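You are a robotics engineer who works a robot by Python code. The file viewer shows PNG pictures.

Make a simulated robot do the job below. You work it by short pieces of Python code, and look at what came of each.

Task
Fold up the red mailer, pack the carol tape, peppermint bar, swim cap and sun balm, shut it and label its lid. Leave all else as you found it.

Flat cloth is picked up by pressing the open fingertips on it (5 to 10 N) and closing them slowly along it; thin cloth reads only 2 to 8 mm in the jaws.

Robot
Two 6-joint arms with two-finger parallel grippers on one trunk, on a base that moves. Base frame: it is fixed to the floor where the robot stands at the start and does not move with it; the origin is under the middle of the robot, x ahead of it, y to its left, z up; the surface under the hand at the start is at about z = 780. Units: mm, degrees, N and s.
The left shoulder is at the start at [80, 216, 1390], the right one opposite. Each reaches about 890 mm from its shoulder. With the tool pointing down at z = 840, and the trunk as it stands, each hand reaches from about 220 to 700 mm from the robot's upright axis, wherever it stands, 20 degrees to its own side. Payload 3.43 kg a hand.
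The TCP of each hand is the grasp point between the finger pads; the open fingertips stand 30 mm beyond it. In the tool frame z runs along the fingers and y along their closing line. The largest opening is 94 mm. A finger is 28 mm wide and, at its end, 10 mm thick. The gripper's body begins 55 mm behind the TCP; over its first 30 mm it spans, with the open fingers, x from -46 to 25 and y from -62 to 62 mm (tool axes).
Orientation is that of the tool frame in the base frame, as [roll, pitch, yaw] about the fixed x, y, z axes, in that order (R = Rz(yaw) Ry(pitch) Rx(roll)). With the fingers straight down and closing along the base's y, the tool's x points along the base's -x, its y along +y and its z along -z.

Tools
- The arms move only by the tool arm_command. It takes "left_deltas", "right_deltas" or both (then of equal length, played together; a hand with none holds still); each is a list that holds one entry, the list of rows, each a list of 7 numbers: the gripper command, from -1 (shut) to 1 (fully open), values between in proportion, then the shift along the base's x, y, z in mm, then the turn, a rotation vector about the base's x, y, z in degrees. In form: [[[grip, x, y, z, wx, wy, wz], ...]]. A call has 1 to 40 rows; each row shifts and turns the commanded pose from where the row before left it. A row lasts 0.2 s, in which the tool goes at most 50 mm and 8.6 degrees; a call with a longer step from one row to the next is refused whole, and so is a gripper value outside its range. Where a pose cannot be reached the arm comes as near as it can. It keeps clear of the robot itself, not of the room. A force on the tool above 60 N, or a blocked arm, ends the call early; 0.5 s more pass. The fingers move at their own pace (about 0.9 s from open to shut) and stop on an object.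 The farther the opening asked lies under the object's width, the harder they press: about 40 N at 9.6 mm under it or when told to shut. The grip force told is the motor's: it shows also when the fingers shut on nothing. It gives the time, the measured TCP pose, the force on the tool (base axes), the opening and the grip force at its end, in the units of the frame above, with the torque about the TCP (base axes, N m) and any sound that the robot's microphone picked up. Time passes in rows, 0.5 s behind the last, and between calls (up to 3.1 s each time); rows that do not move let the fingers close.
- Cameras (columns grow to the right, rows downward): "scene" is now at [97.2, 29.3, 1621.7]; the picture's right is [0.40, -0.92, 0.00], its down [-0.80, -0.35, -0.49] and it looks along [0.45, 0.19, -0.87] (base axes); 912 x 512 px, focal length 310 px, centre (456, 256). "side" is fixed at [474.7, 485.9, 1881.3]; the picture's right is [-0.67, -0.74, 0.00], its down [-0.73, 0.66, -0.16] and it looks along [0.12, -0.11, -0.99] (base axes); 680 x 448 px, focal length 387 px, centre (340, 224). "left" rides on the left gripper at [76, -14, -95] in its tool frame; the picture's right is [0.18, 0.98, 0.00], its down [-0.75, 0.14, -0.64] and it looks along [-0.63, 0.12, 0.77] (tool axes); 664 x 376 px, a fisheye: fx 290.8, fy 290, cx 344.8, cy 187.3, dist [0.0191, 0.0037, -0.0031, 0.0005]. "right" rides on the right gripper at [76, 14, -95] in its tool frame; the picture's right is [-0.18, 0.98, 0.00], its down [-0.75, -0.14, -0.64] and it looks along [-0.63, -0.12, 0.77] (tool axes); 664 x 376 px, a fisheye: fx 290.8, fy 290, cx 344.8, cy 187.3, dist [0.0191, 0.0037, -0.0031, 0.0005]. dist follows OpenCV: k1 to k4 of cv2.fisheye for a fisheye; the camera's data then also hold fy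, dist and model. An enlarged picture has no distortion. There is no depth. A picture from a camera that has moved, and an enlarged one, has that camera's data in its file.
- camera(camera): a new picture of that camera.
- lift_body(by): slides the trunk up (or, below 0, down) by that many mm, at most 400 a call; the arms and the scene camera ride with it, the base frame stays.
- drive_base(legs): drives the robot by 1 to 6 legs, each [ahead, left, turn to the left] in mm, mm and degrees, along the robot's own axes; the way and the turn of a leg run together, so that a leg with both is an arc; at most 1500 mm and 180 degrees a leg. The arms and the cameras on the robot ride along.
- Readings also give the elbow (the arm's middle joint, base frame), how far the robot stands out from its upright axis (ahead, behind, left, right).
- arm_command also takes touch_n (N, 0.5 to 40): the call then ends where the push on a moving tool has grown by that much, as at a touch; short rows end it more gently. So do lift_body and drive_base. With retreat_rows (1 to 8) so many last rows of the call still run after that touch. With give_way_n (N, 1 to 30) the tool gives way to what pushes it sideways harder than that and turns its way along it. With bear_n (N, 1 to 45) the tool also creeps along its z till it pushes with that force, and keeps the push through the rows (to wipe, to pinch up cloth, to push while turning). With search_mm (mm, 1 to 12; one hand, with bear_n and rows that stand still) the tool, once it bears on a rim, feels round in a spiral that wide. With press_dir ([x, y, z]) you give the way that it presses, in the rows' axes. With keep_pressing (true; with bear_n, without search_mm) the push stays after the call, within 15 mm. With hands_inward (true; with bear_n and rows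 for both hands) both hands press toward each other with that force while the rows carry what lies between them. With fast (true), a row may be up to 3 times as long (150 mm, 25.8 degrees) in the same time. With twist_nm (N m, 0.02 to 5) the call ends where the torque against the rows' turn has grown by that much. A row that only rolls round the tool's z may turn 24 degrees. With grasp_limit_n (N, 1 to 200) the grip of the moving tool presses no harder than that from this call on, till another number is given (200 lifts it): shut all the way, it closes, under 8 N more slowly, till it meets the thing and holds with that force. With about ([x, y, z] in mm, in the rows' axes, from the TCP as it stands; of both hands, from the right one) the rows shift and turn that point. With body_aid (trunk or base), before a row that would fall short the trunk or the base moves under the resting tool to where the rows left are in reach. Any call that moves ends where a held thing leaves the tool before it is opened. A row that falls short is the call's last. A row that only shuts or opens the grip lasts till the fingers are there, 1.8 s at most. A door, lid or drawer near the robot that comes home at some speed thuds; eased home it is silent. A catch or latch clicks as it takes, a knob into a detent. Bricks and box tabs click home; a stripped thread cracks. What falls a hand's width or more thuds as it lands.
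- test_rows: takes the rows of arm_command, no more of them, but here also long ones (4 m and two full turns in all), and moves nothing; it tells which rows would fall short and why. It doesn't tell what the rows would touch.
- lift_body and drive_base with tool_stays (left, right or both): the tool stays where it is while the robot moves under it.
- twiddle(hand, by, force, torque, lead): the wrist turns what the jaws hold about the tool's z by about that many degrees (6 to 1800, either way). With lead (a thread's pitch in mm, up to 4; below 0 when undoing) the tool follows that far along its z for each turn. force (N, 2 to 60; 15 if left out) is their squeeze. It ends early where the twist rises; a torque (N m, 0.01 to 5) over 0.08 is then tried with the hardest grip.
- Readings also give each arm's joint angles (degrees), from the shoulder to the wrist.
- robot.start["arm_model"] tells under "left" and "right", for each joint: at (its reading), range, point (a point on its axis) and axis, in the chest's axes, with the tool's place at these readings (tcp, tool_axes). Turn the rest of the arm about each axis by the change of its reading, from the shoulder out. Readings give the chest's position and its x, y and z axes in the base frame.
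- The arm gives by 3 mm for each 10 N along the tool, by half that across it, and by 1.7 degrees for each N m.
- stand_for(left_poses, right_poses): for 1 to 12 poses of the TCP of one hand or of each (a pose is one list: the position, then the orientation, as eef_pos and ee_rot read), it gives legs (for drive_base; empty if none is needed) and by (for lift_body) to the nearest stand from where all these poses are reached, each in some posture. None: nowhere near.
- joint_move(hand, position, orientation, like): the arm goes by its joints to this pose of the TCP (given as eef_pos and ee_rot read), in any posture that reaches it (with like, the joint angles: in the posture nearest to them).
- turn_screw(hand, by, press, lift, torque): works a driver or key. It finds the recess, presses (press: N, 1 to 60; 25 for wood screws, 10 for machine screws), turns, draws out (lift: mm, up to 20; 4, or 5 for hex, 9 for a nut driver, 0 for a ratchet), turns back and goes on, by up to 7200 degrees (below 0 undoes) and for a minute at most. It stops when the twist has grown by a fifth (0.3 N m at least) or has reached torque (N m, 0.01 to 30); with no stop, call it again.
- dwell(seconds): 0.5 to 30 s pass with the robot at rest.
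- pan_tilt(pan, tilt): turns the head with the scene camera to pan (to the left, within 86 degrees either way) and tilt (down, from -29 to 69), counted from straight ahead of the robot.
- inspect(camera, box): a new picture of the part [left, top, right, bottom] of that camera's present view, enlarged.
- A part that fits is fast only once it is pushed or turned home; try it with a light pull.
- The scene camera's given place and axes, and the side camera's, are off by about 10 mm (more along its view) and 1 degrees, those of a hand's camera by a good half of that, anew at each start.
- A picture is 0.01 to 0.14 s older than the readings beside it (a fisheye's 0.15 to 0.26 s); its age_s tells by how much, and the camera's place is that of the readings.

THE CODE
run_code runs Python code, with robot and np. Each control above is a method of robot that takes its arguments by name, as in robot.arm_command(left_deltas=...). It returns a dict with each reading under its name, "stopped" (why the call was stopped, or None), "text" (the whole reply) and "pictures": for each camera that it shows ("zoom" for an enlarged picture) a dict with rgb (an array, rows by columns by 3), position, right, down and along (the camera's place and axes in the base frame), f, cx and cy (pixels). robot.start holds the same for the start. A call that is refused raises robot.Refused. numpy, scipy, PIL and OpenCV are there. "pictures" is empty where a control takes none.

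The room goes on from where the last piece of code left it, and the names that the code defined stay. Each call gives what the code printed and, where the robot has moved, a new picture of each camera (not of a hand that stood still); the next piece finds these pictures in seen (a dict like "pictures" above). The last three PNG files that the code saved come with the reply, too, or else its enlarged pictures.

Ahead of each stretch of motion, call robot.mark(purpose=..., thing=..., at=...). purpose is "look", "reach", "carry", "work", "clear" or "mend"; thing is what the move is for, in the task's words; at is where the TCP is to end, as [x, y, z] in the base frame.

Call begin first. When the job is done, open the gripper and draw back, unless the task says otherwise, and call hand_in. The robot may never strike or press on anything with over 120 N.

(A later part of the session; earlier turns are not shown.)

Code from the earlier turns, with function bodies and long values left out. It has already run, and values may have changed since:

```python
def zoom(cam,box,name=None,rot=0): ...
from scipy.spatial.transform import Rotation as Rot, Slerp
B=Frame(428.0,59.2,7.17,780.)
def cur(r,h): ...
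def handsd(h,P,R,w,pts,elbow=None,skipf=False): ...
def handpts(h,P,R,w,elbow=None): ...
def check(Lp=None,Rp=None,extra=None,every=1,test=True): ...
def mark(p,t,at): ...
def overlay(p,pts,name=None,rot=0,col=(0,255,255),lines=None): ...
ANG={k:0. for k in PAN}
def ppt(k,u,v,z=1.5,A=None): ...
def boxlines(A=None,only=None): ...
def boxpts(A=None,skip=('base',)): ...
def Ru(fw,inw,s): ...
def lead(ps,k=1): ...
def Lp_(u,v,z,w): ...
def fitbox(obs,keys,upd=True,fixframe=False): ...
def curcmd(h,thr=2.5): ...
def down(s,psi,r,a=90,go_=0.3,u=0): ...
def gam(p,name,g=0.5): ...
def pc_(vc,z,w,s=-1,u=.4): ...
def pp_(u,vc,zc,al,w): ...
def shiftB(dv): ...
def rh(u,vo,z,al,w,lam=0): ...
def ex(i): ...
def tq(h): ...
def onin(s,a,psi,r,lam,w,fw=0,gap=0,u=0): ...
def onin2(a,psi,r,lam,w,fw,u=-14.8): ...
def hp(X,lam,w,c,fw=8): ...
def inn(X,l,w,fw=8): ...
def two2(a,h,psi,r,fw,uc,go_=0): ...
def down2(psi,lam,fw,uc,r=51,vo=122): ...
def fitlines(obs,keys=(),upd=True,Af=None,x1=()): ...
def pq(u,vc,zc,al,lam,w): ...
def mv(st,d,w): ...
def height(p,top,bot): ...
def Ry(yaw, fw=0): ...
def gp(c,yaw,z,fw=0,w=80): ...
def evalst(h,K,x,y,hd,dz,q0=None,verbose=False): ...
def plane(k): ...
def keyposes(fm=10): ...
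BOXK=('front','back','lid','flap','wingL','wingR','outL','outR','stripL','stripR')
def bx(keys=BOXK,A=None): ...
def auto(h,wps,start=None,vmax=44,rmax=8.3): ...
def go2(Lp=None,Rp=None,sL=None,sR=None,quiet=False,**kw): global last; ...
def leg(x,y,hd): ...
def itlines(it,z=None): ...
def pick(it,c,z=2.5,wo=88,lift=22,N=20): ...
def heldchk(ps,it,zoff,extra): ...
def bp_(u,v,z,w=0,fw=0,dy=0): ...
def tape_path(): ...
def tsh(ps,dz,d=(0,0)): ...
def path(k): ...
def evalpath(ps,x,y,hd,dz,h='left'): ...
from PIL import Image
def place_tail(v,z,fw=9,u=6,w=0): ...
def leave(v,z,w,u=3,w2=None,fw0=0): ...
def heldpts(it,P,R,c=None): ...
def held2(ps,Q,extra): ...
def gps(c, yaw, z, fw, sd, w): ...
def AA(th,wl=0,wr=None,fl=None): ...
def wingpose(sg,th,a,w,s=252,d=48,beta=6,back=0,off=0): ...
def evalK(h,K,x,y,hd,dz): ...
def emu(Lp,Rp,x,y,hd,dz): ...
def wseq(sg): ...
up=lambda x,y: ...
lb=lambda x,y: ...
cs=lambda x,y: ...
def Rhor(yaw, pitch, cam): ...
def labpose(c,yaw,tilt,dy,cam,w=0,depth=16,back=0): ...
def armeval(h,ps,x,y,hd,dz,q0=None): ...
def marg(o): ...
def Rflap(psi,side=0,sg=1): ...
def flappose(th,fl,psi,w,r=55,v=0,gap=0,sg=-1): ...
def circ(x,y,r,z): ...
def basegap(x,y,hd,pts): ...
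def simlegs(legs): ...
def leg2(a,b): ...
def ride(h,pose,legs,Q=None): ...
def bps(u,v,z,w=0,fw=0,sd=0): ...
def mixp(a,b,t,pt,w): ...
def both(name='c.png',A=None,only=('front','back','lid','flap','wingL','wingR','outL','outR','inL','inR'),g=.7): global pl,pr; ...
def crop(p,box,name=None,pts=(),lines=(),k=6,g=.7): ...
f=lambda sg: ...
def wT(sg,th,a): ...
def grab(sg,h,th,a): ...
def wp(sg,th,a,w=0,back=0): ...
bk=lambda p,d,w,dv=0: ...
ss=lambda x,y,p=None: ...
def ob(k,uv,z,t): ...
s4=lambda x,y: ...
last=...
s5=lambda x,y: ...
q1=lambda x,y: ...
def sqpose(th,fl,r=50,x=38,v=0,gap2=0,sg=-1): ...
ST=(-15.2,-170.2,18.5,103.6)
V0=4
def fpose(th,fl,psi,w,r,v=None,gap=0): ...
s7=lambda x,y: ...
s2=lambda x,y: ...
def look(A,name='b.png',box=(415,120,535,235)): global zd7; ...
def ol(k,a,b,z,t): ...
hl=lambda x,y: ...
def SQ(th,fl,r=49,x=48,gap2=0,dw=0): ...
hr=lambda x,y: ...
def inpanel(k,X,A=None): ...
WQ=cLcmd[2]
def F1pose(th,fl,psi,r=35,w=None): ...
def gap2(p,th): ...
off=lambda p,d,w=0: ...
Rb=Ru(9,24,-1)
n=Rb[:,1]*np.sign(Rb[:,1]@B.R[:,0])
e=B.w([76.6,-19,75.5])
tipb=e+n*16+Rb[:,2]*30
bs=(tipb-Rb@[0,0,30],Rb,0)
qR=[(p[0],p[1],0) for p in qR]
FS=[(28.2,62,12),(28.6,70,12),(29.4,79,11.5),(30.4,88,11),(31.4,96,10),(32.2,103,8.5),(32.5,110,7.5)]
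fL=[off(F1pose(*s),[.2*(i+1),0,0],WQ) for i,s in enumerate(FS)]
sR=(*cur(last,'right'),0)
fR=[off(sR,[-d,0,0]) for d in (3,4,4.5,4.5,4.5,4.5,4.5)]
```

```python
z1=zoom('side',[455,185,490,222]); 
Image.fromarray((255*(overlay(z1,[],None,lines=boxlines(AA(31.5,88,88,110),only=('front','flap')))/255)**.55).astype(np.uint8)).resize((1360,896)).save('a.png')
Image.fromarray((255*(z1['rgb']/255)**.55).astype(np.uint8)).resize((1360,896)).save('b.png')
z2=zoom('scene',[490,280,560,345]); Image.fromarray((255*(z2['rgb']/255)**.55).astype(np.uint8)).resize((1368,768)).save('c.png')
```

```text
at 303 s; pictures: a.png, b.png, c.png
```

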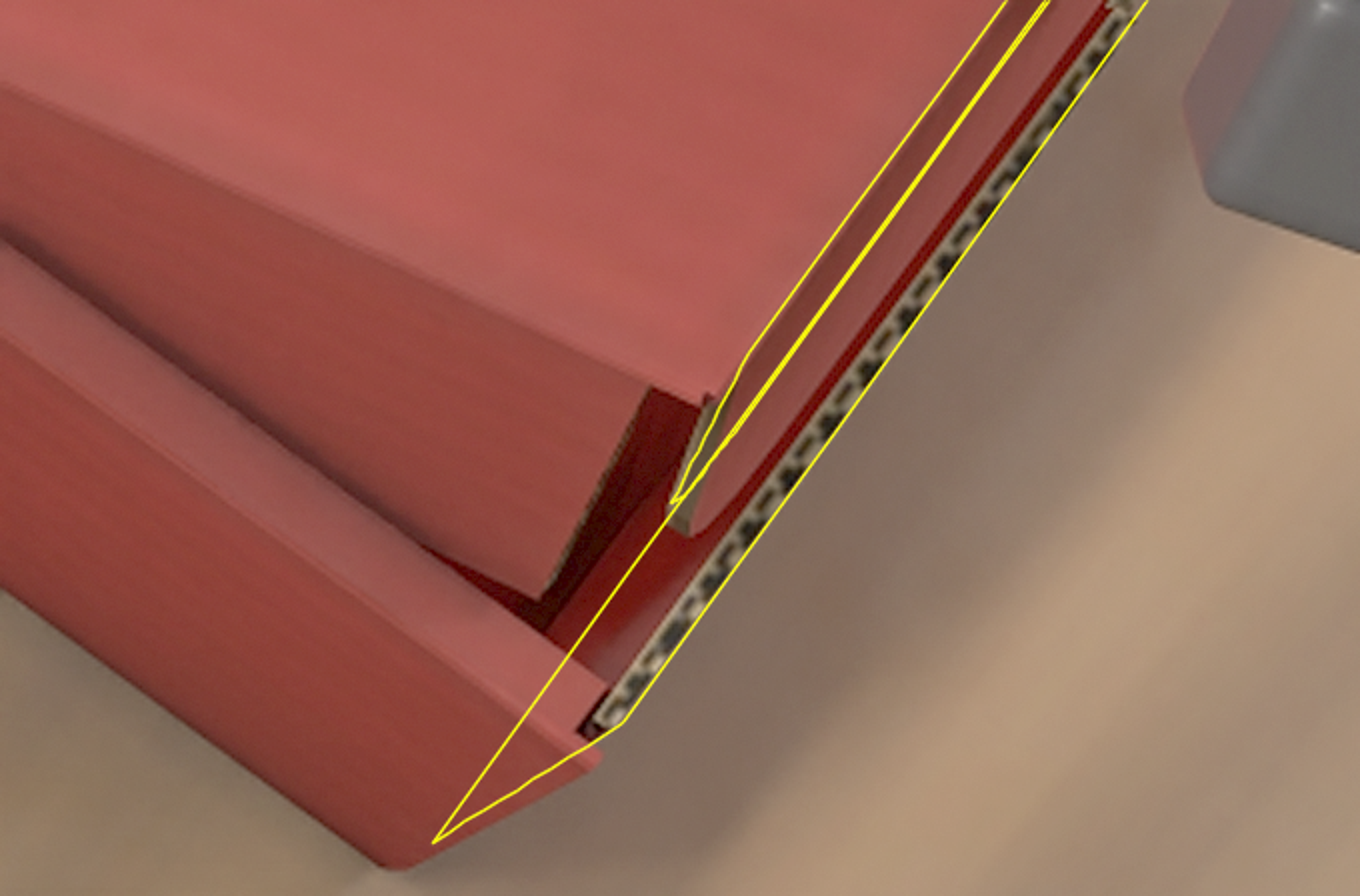

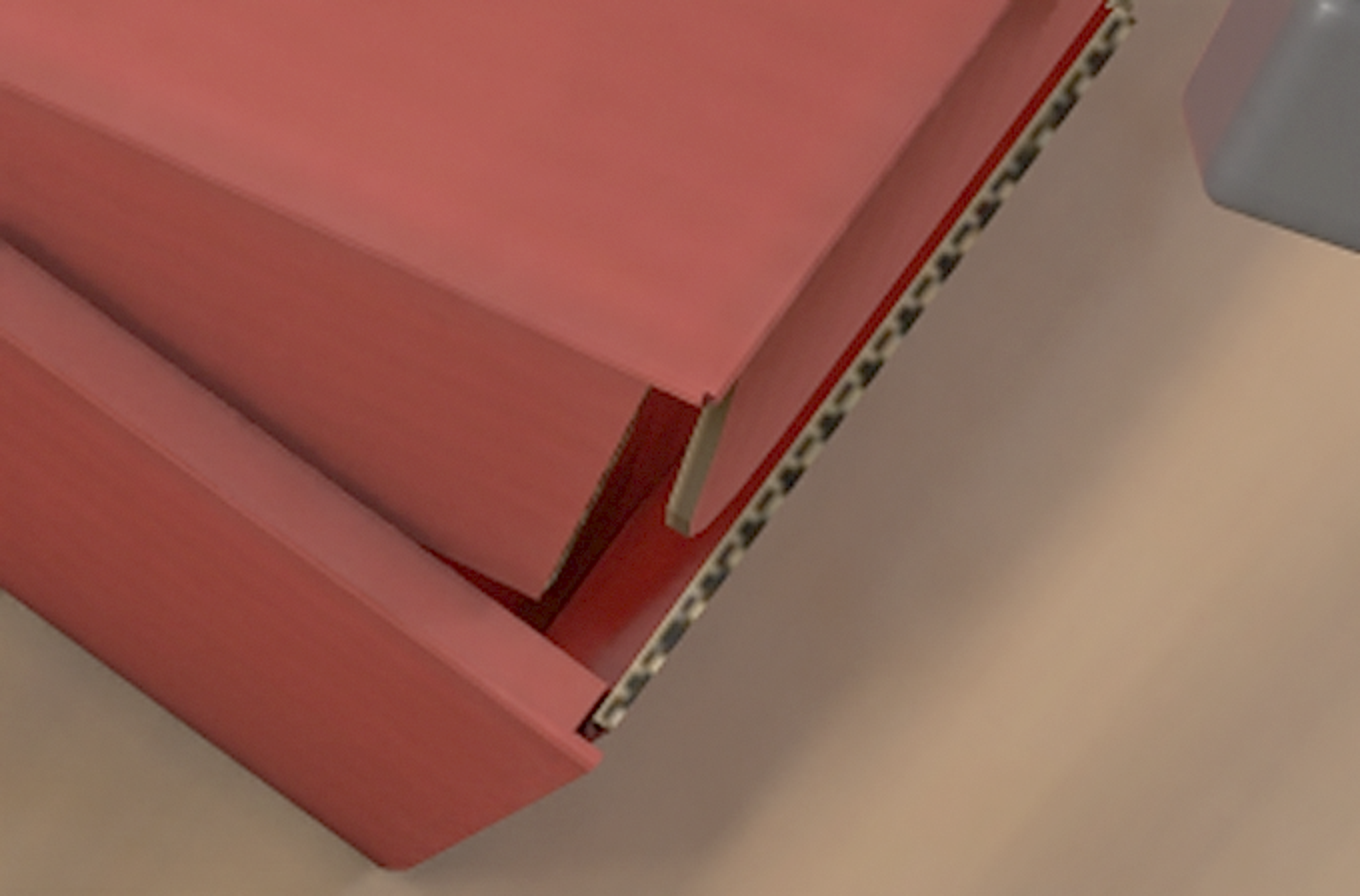

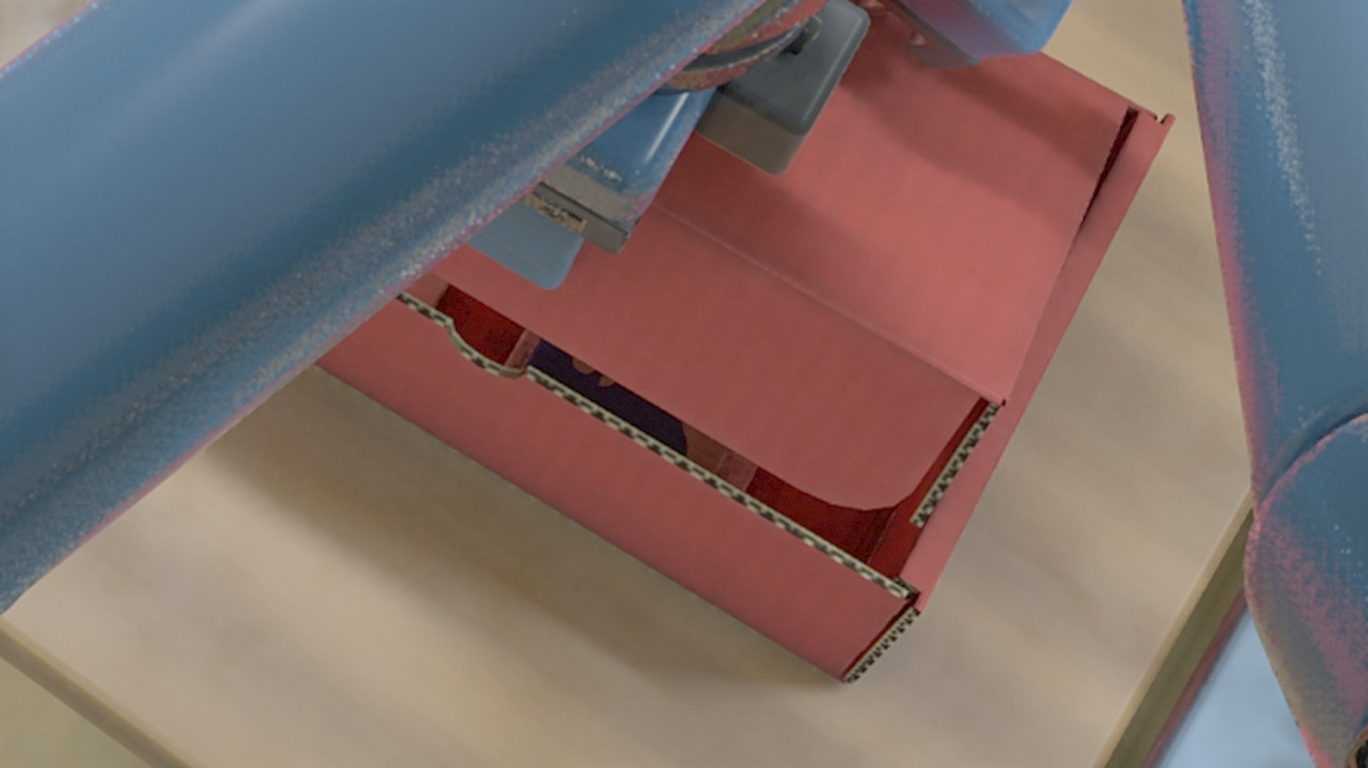

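```python
c0=fL[-1]; Hh=B.w([75.9,0,74.5]); axv=B.R[:,1]
def rotH(p,d,push=0,w=None):
    M=Rot.from_rotvec(-axv*np.radians(d)).as_matrix(); return (Hh+M@(p[0]+push*B.R[:,0]-Hh),M@p[1],p[2] if w is None else w)
gL=[rotH(c0,d,pu) for d,pu in ((.7,2.5),(3.5,2.8),(7,2.8),(10.5,2.5),(13.5,2))]
print([B.b(p[0]+p[1]@[0,0,30]).round(1) for p in gL])
check(gL,None,extra=bx(('front','stripL','stripR')))
mark('work','lid of the red mailer',F1pose(0,90,14)[0])
go2(gL,None,sL=c0); print(np.array(last['left_wrist_torque'])@B.R)
look(AA(18.5,88,88,108),box=(405,105,535,230))
z2=zoom('scene',[490,280,560,345]); Image.fromarray((255*(z2['rgb']/255)**.55).astype(np.uint8)).resize((1368,768)).save('a.png')
```

```text
[array([-27.6,   4. , 122. ]), array([-29.5,   4. , 116.9]), array([-31.9,   4. , 110.3]), array([-34.2,   4. , 103.6]), array([-36.1,   4. ,  97.7])]
left n 5 ikerr 0.0 qmin [-31.    3.2   0.   82.4  -8.5 -86.5 -70.1] qmax [-27.9  11.8   0.   86.6  -2.8 -70.5 -65.5] dq 4.5 step 8.3 3.5
   {'front': (11, 4)}
   hands apart 16 at 0
    every row is in reach
left tcp [430.6  -6.  904.9] tip(box) [-35.7   5.8  96.8] rot [159.4   0.  100.4] F(box) [-3.9 -0.4  1.4] w 55.6 gf 2.2
right tcp [570.4  -3.7 857.1] tip(box) [96.  -5.3 50. ] rot [-170.9   23.9  -77.7] F(box) [ 4.5 -1.   0.5] w 0.0 gf 0.1
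stopped: None | t 304.4 | chest [-15.2, -169.9, 1494.9] | left joints allow a turn about the tool's z of: [100.0, -230.0] stops so far: 3, the hardest at 76 N
[-0.   0.2 -0. ]
at 304 s; pictures: scene, left, side, c.png, b.png, a.png
```

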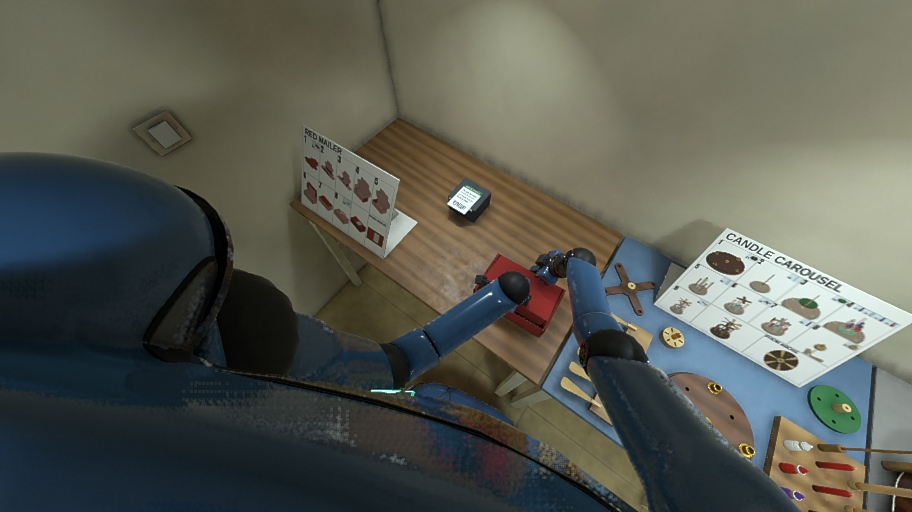

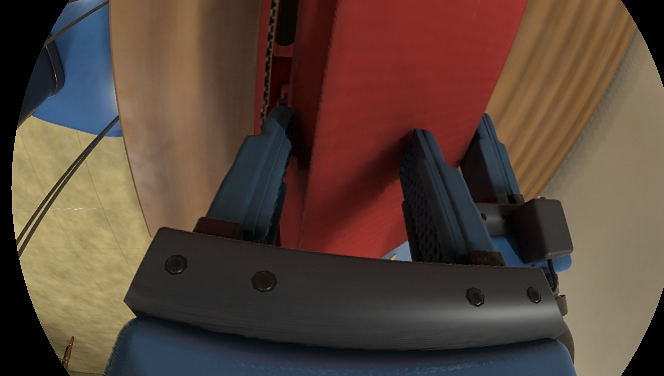

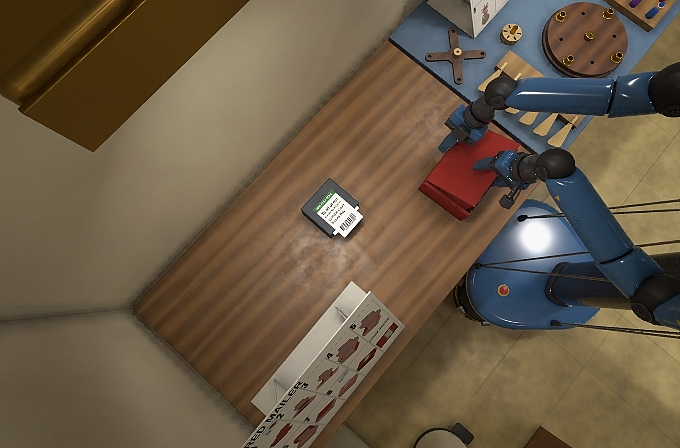

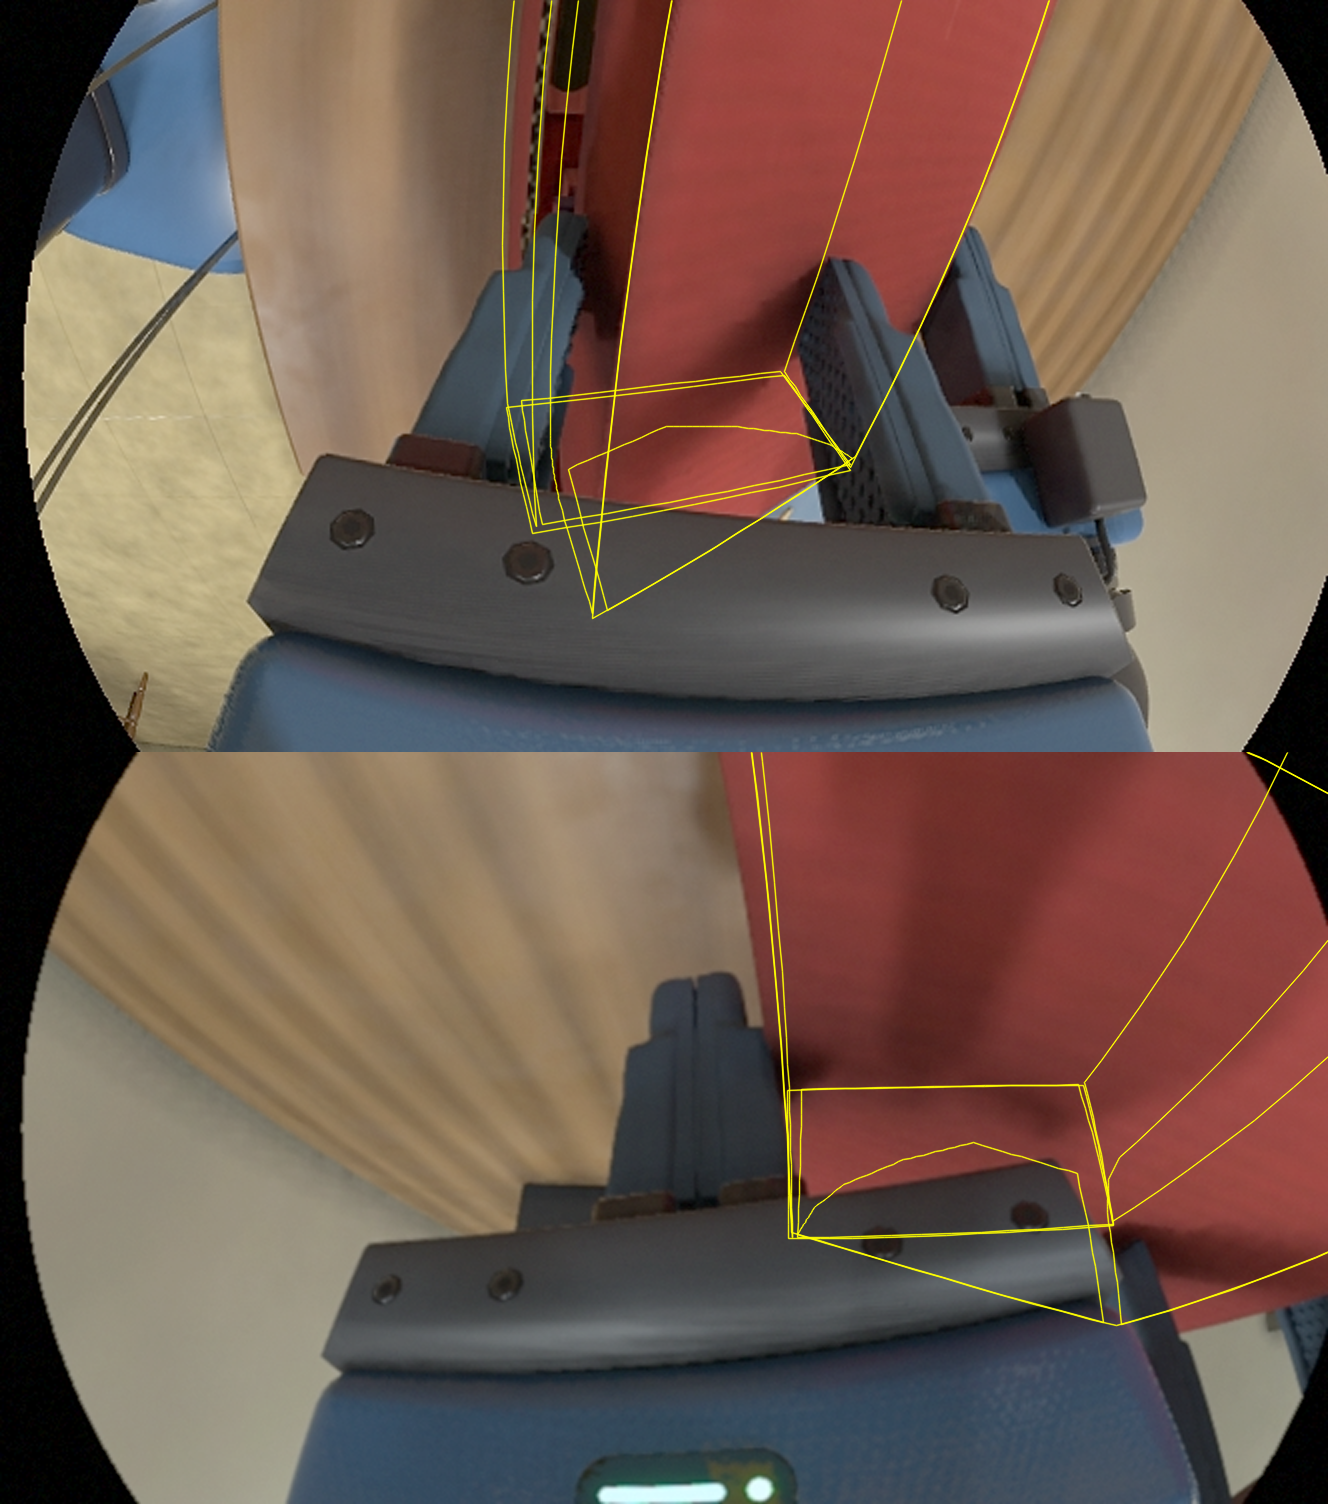

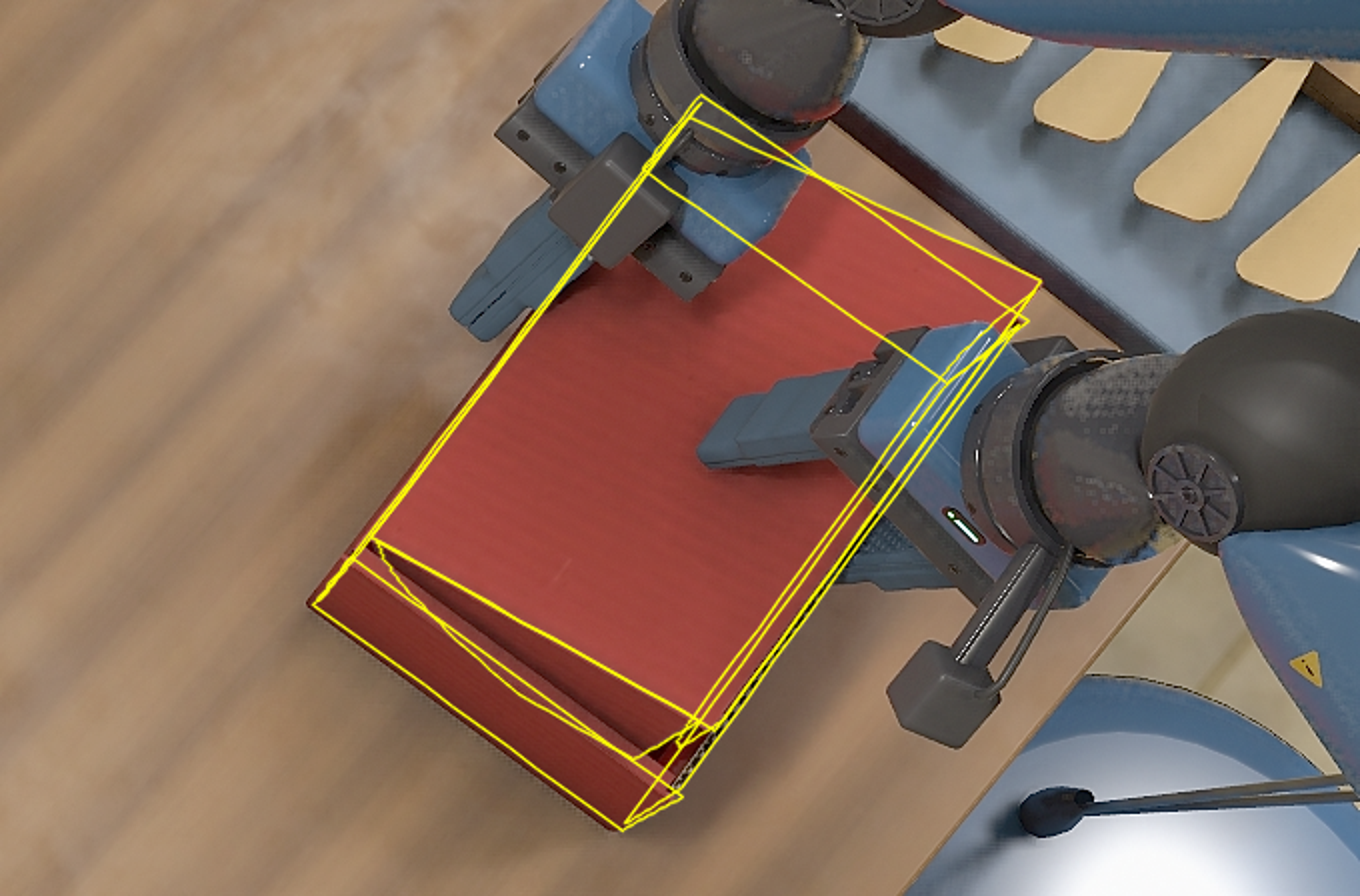

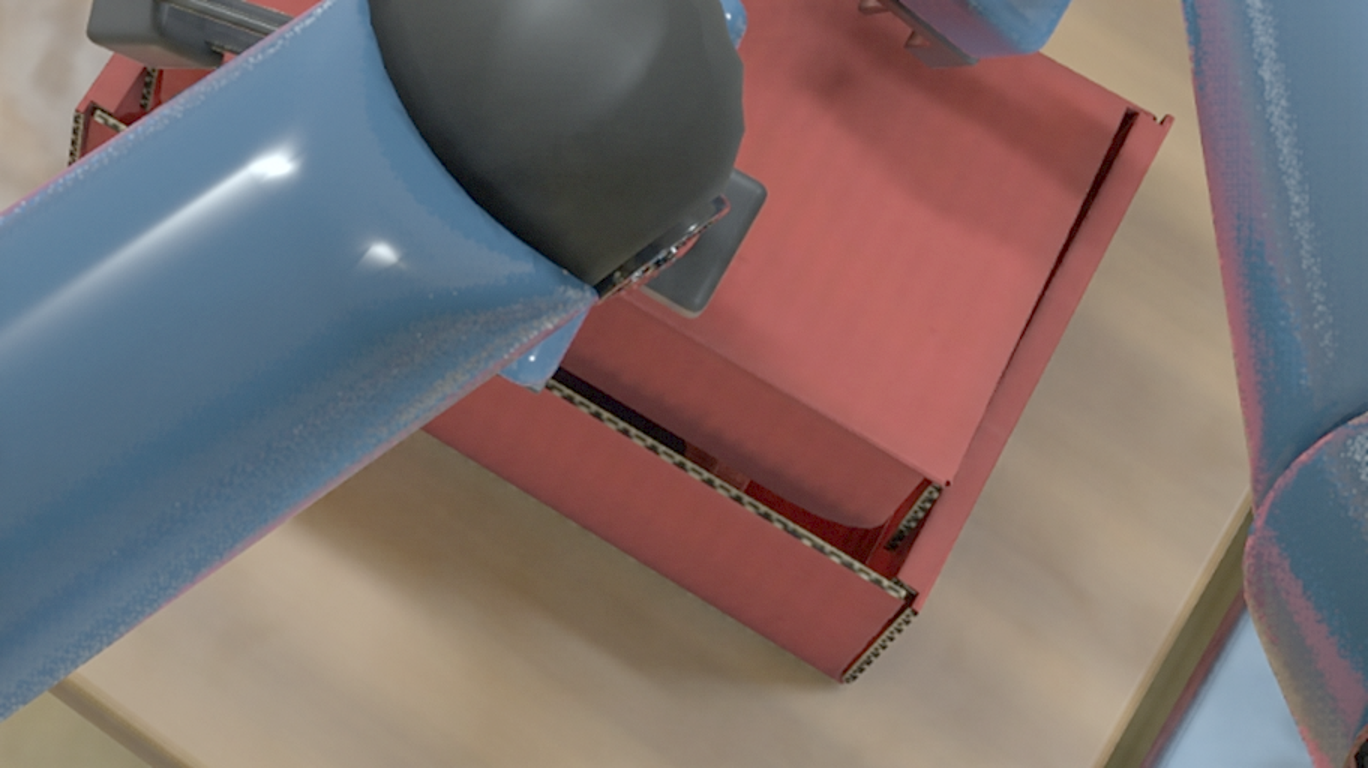

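```python
o=B.w([1.3,0,0]); B.set(o[0],o[1],B.yaw)
c1=gL[-1]; X=c1[0]+c1[1]@[0,0,30]; F2=sorted([X+s*c1[1][:,1]*c1[2]/2 for s in (1,-1)],key=lambda x:B.b(x)[0])[1]; s2=inpanel('lid',F2,AA(18.5)); print(s2)
def F2pose(th,psi,w,dz=0):
    R=Rflap(psi,0,1); X=B.w(ppt('lid',s2[0],V0,0,AA(th)))+[0,0,dz]; n1=B.R@np.array([np.cos(np.radians(psi)),0,np.sin(np.radians(psi))])
    return (X-n1*w/2-R@[0,0,30],R,w)
hL=[F2pose(18,18,68),F2pose(17,15,80,-.5),F2pose(14,14,80,-1),F2pose(10,13,80,-1.5),F2pose(6,12,80,-2),F2pose(2.5,11,80,-2),F2pose(.5,10,80,-2),F2pose(0,10,80,-2)]
ths=[18,17,14,10,6,2.5,.5,0]
check(hL,None,extra=bx(('front','stripL','stripR')))
cRb=fR[-1]; hR=[off(cRb,[d,0,0]) for d in (1.5,3,3,3,3,3,3,3)]
mark('work','lid of the red mailer',hL[-1][0])
go2(hL,hR,sL=c1,sR=cRb); print(B.b(hL[-1][0]+hL[-1][1]@[0,0,30]).round(1),np.array(last['left_wrist_torque'])@B.R)
look(AA(0,90,90,90),box=(405,105,535,230))
z2=zoom('scene',[490,280,560,345]); Image.fromarray((255*(z2['rgb']/255)**.55).astype(np.uint8)).resize((1368,768)).save('a.png')
```

```text
[241.1   4.   -2.4]
left n 8 ikerr 0.0 qmin [-30.7   3.8   0.   78.1  -7.2 -76.4 -67.7] qmax [-29.6   7.3   0.   85.9  -3.8 -73.2 -66.1] dq 2.9 step 8.7 3.0
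   {'front': (10, 0)}
   hands apart 29 at 1
    every row is in reach
left tcp [419.3  -9.9 877.9] tip(box) [-53.9   4.   68.4] rot [169.5   0.1 101. ] F(box) [0.2 0.6 4.1] w 79.7 gf 0.1
right tcp [570.8  -4.4 856.4] tip(box) [94.9 -6.2 49.3] rot [-171.1   23.7  -77.7] F(box) [-0.7  1.   0.8] w 0.0 gf 0.1
stopped: None | t 306.3 | chest [-15.6, -169.5, 1494.9] | left joints allow a turn about the tool's z of: [100.0, -240.0] right joints allow a turn about the tool's z of: [250.0, -90.0] stops so far: 3, the hardest at 76 N
[-57.1   4.   67.1] [ 0.  -0.2  0.1]
at 306 s; pictures: scene, left, side, c.png, b.png, a.png
```

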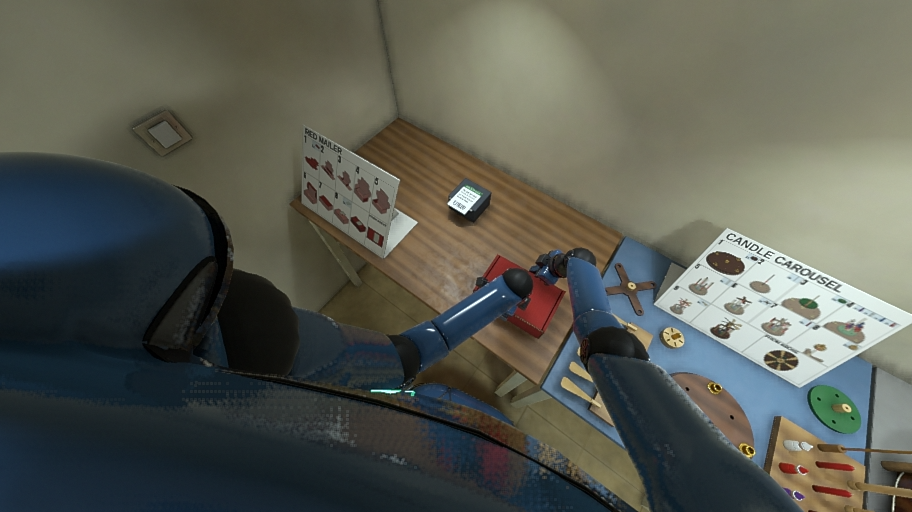

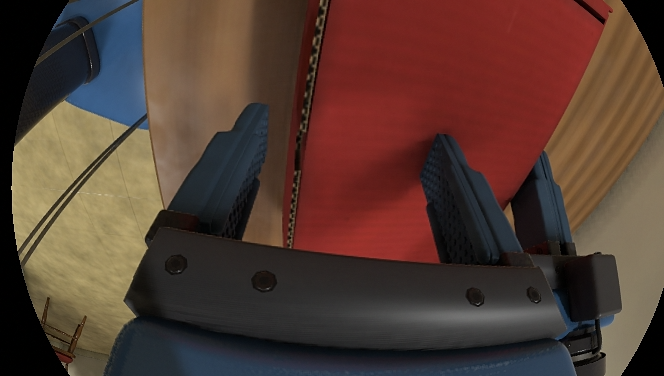

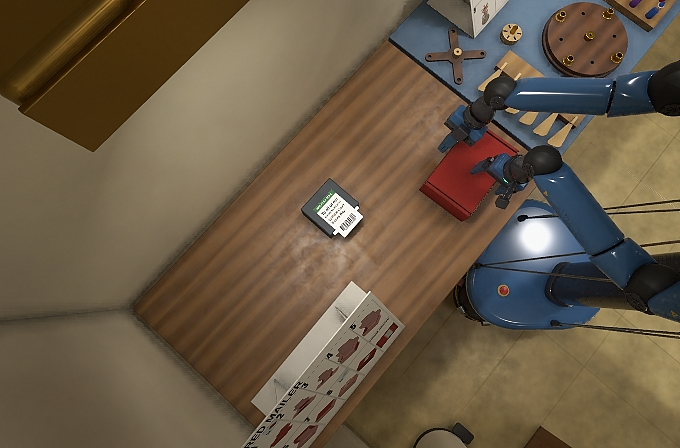

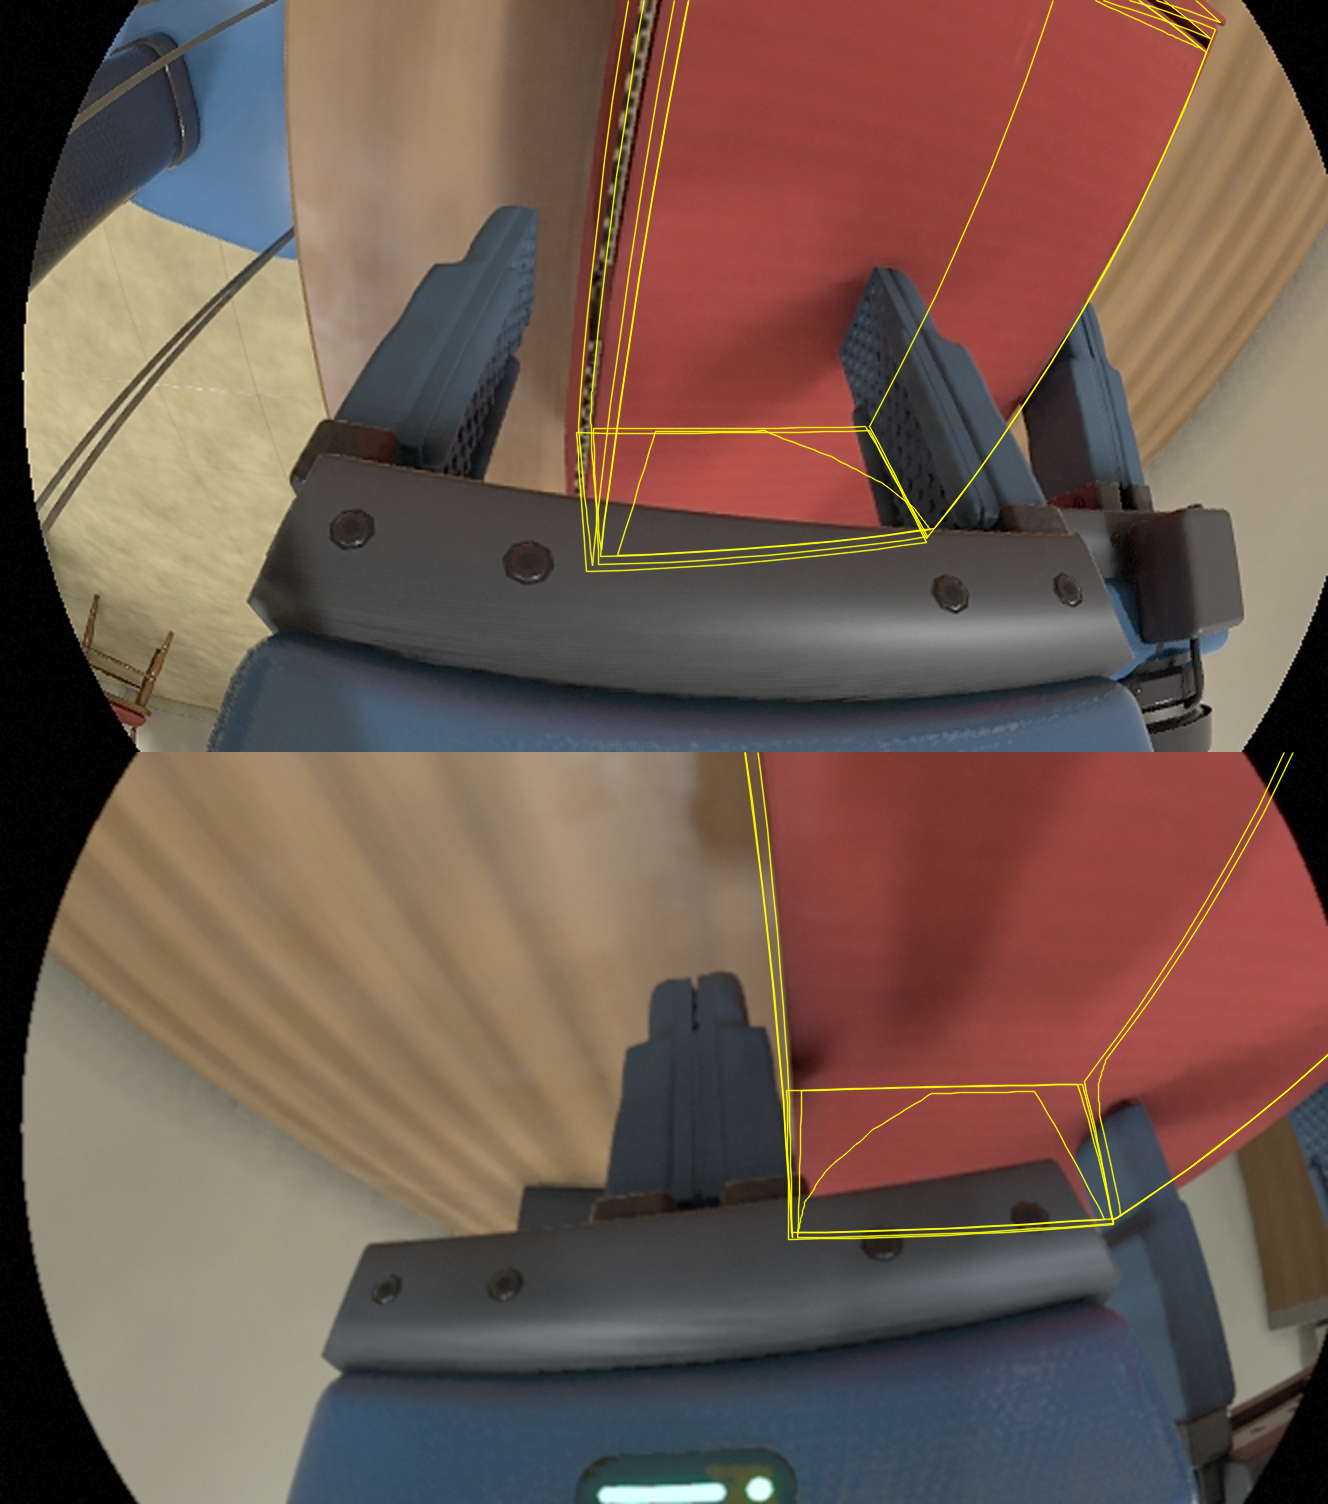

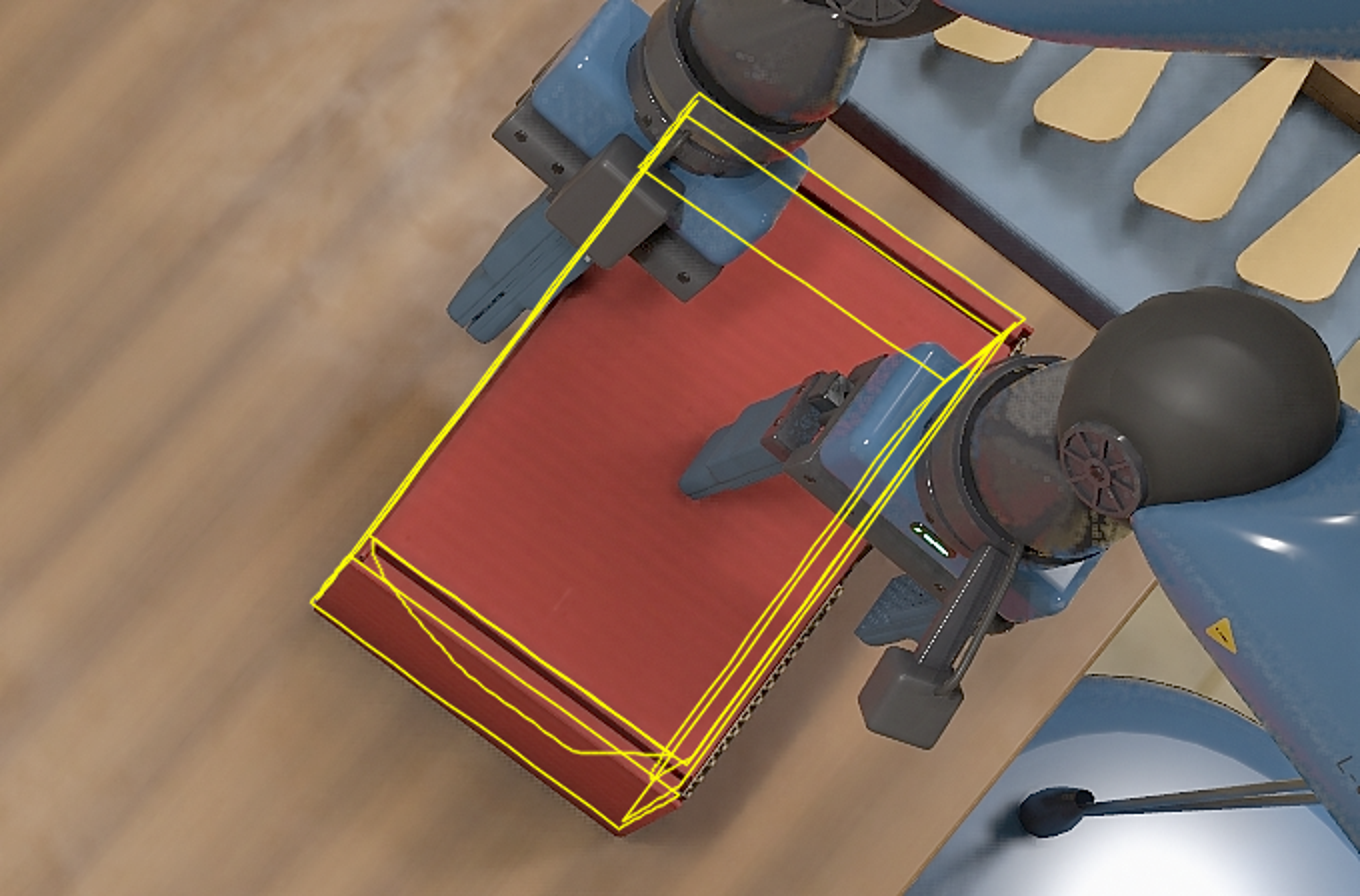

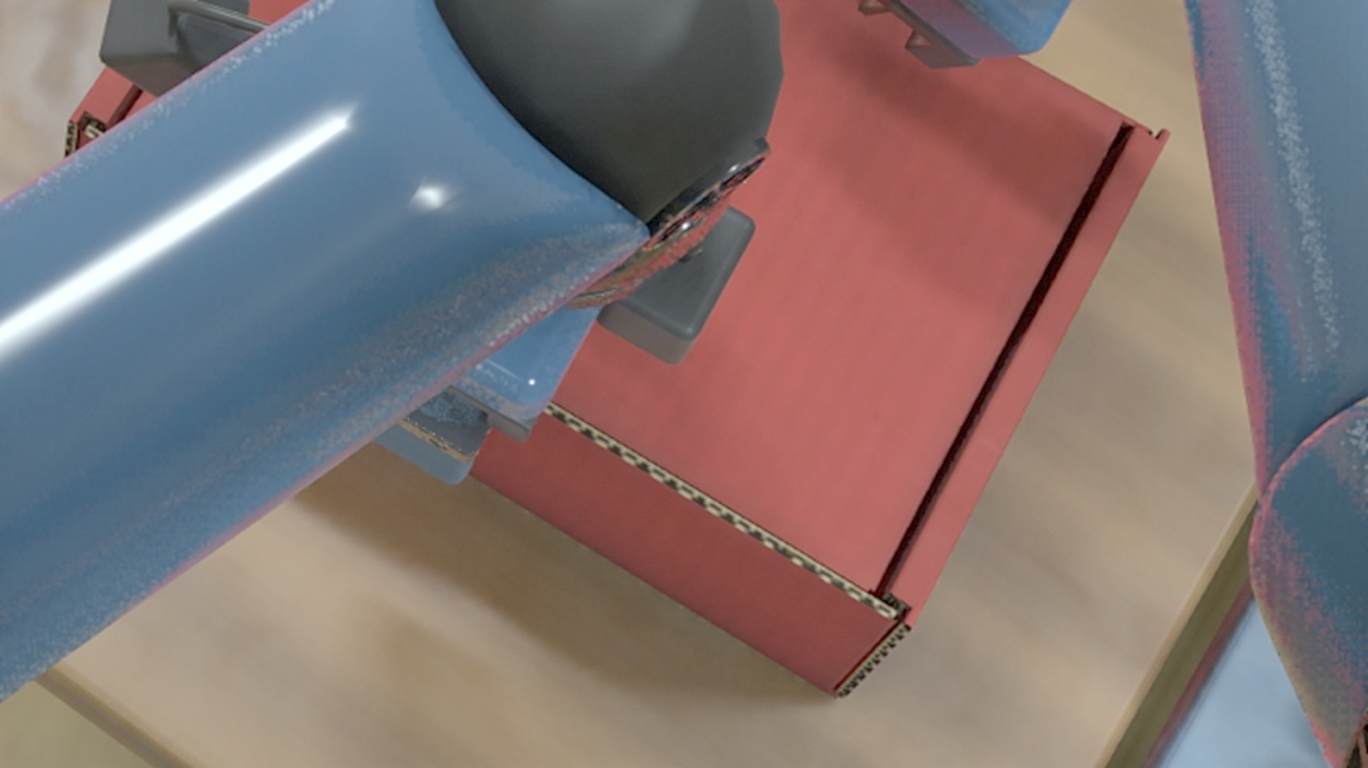

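```python
c2=hL[-1]; z0=zoom('scene',[490,280,560,345])
go2([off(c2,[0,0,-2],80)],None,sL=c2); c3=off(c2,[0,0,-2],80)
mark('clear','lid of the red mailer',off(c2,[0,0,32],80)[0])
up=[off(c2,[0,0,d],80) for d in (0,3,10,22,32)]
go2(up,None,sL=c3); c4=up[-1]
z2=zoom('scene',[490,280,560,345]); Image.fromarray((255*(z2['rgb']/255)**.55).astype(np.uint8)).resize((1368,768)).save('a.png')
z1=zoom('side',[455,185,490,222]); Image.fromarray((255*(z1['rgb']/255)**.55).astype(np.uint8)).resize((1360,896)).save('b.png')
```

```text
left tcp [418.7 -10.6 876.9] tip(box) [-54.6   3.4  67.4] rot [169.5   0.2 100.9] F(box) [0.7 0.5 3.7] w 79.3 gf 0.0
right tcp [570.8  -4.9 856.5] tip(box) [94.8 -6.6 49.4] rot [-171.1   23.8  -77.7] F(box) [-0.   1.5 -0.7] w 0.0 gf 0.0
stopped: None | t 306.8 | chest [-15.5, -170.2, 1494.9] | left joints allow a turn about the tool's z of: [100.0, -240.0] stops so far: 3, the hardest at 76 N
left tcp [416.4 -10.4 907.5] tip(box) [-57.   4.  98.] rot [169.8   0.2 100.7] F(box) [-0.2 -0.3  0.6] w 79.3 gf 0.0
right tcp [571.2  -4.5 856.2] tip(box) [95.2 -6.3 49.1] rot [-171.1   23.8  -77.7] F(box) [-0.  -0.2  0. ] w 0.0 gf 0.1
stopped: None | t 308.3 | chest [-16.0, -168.7, 1494.2] | left joints allow a turn about the tool's z of: [100.0, -240.0] stops so far: 3, the hardest at 76 N
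at 308 s; pictures: scene, left, side, a.png, b.png
```

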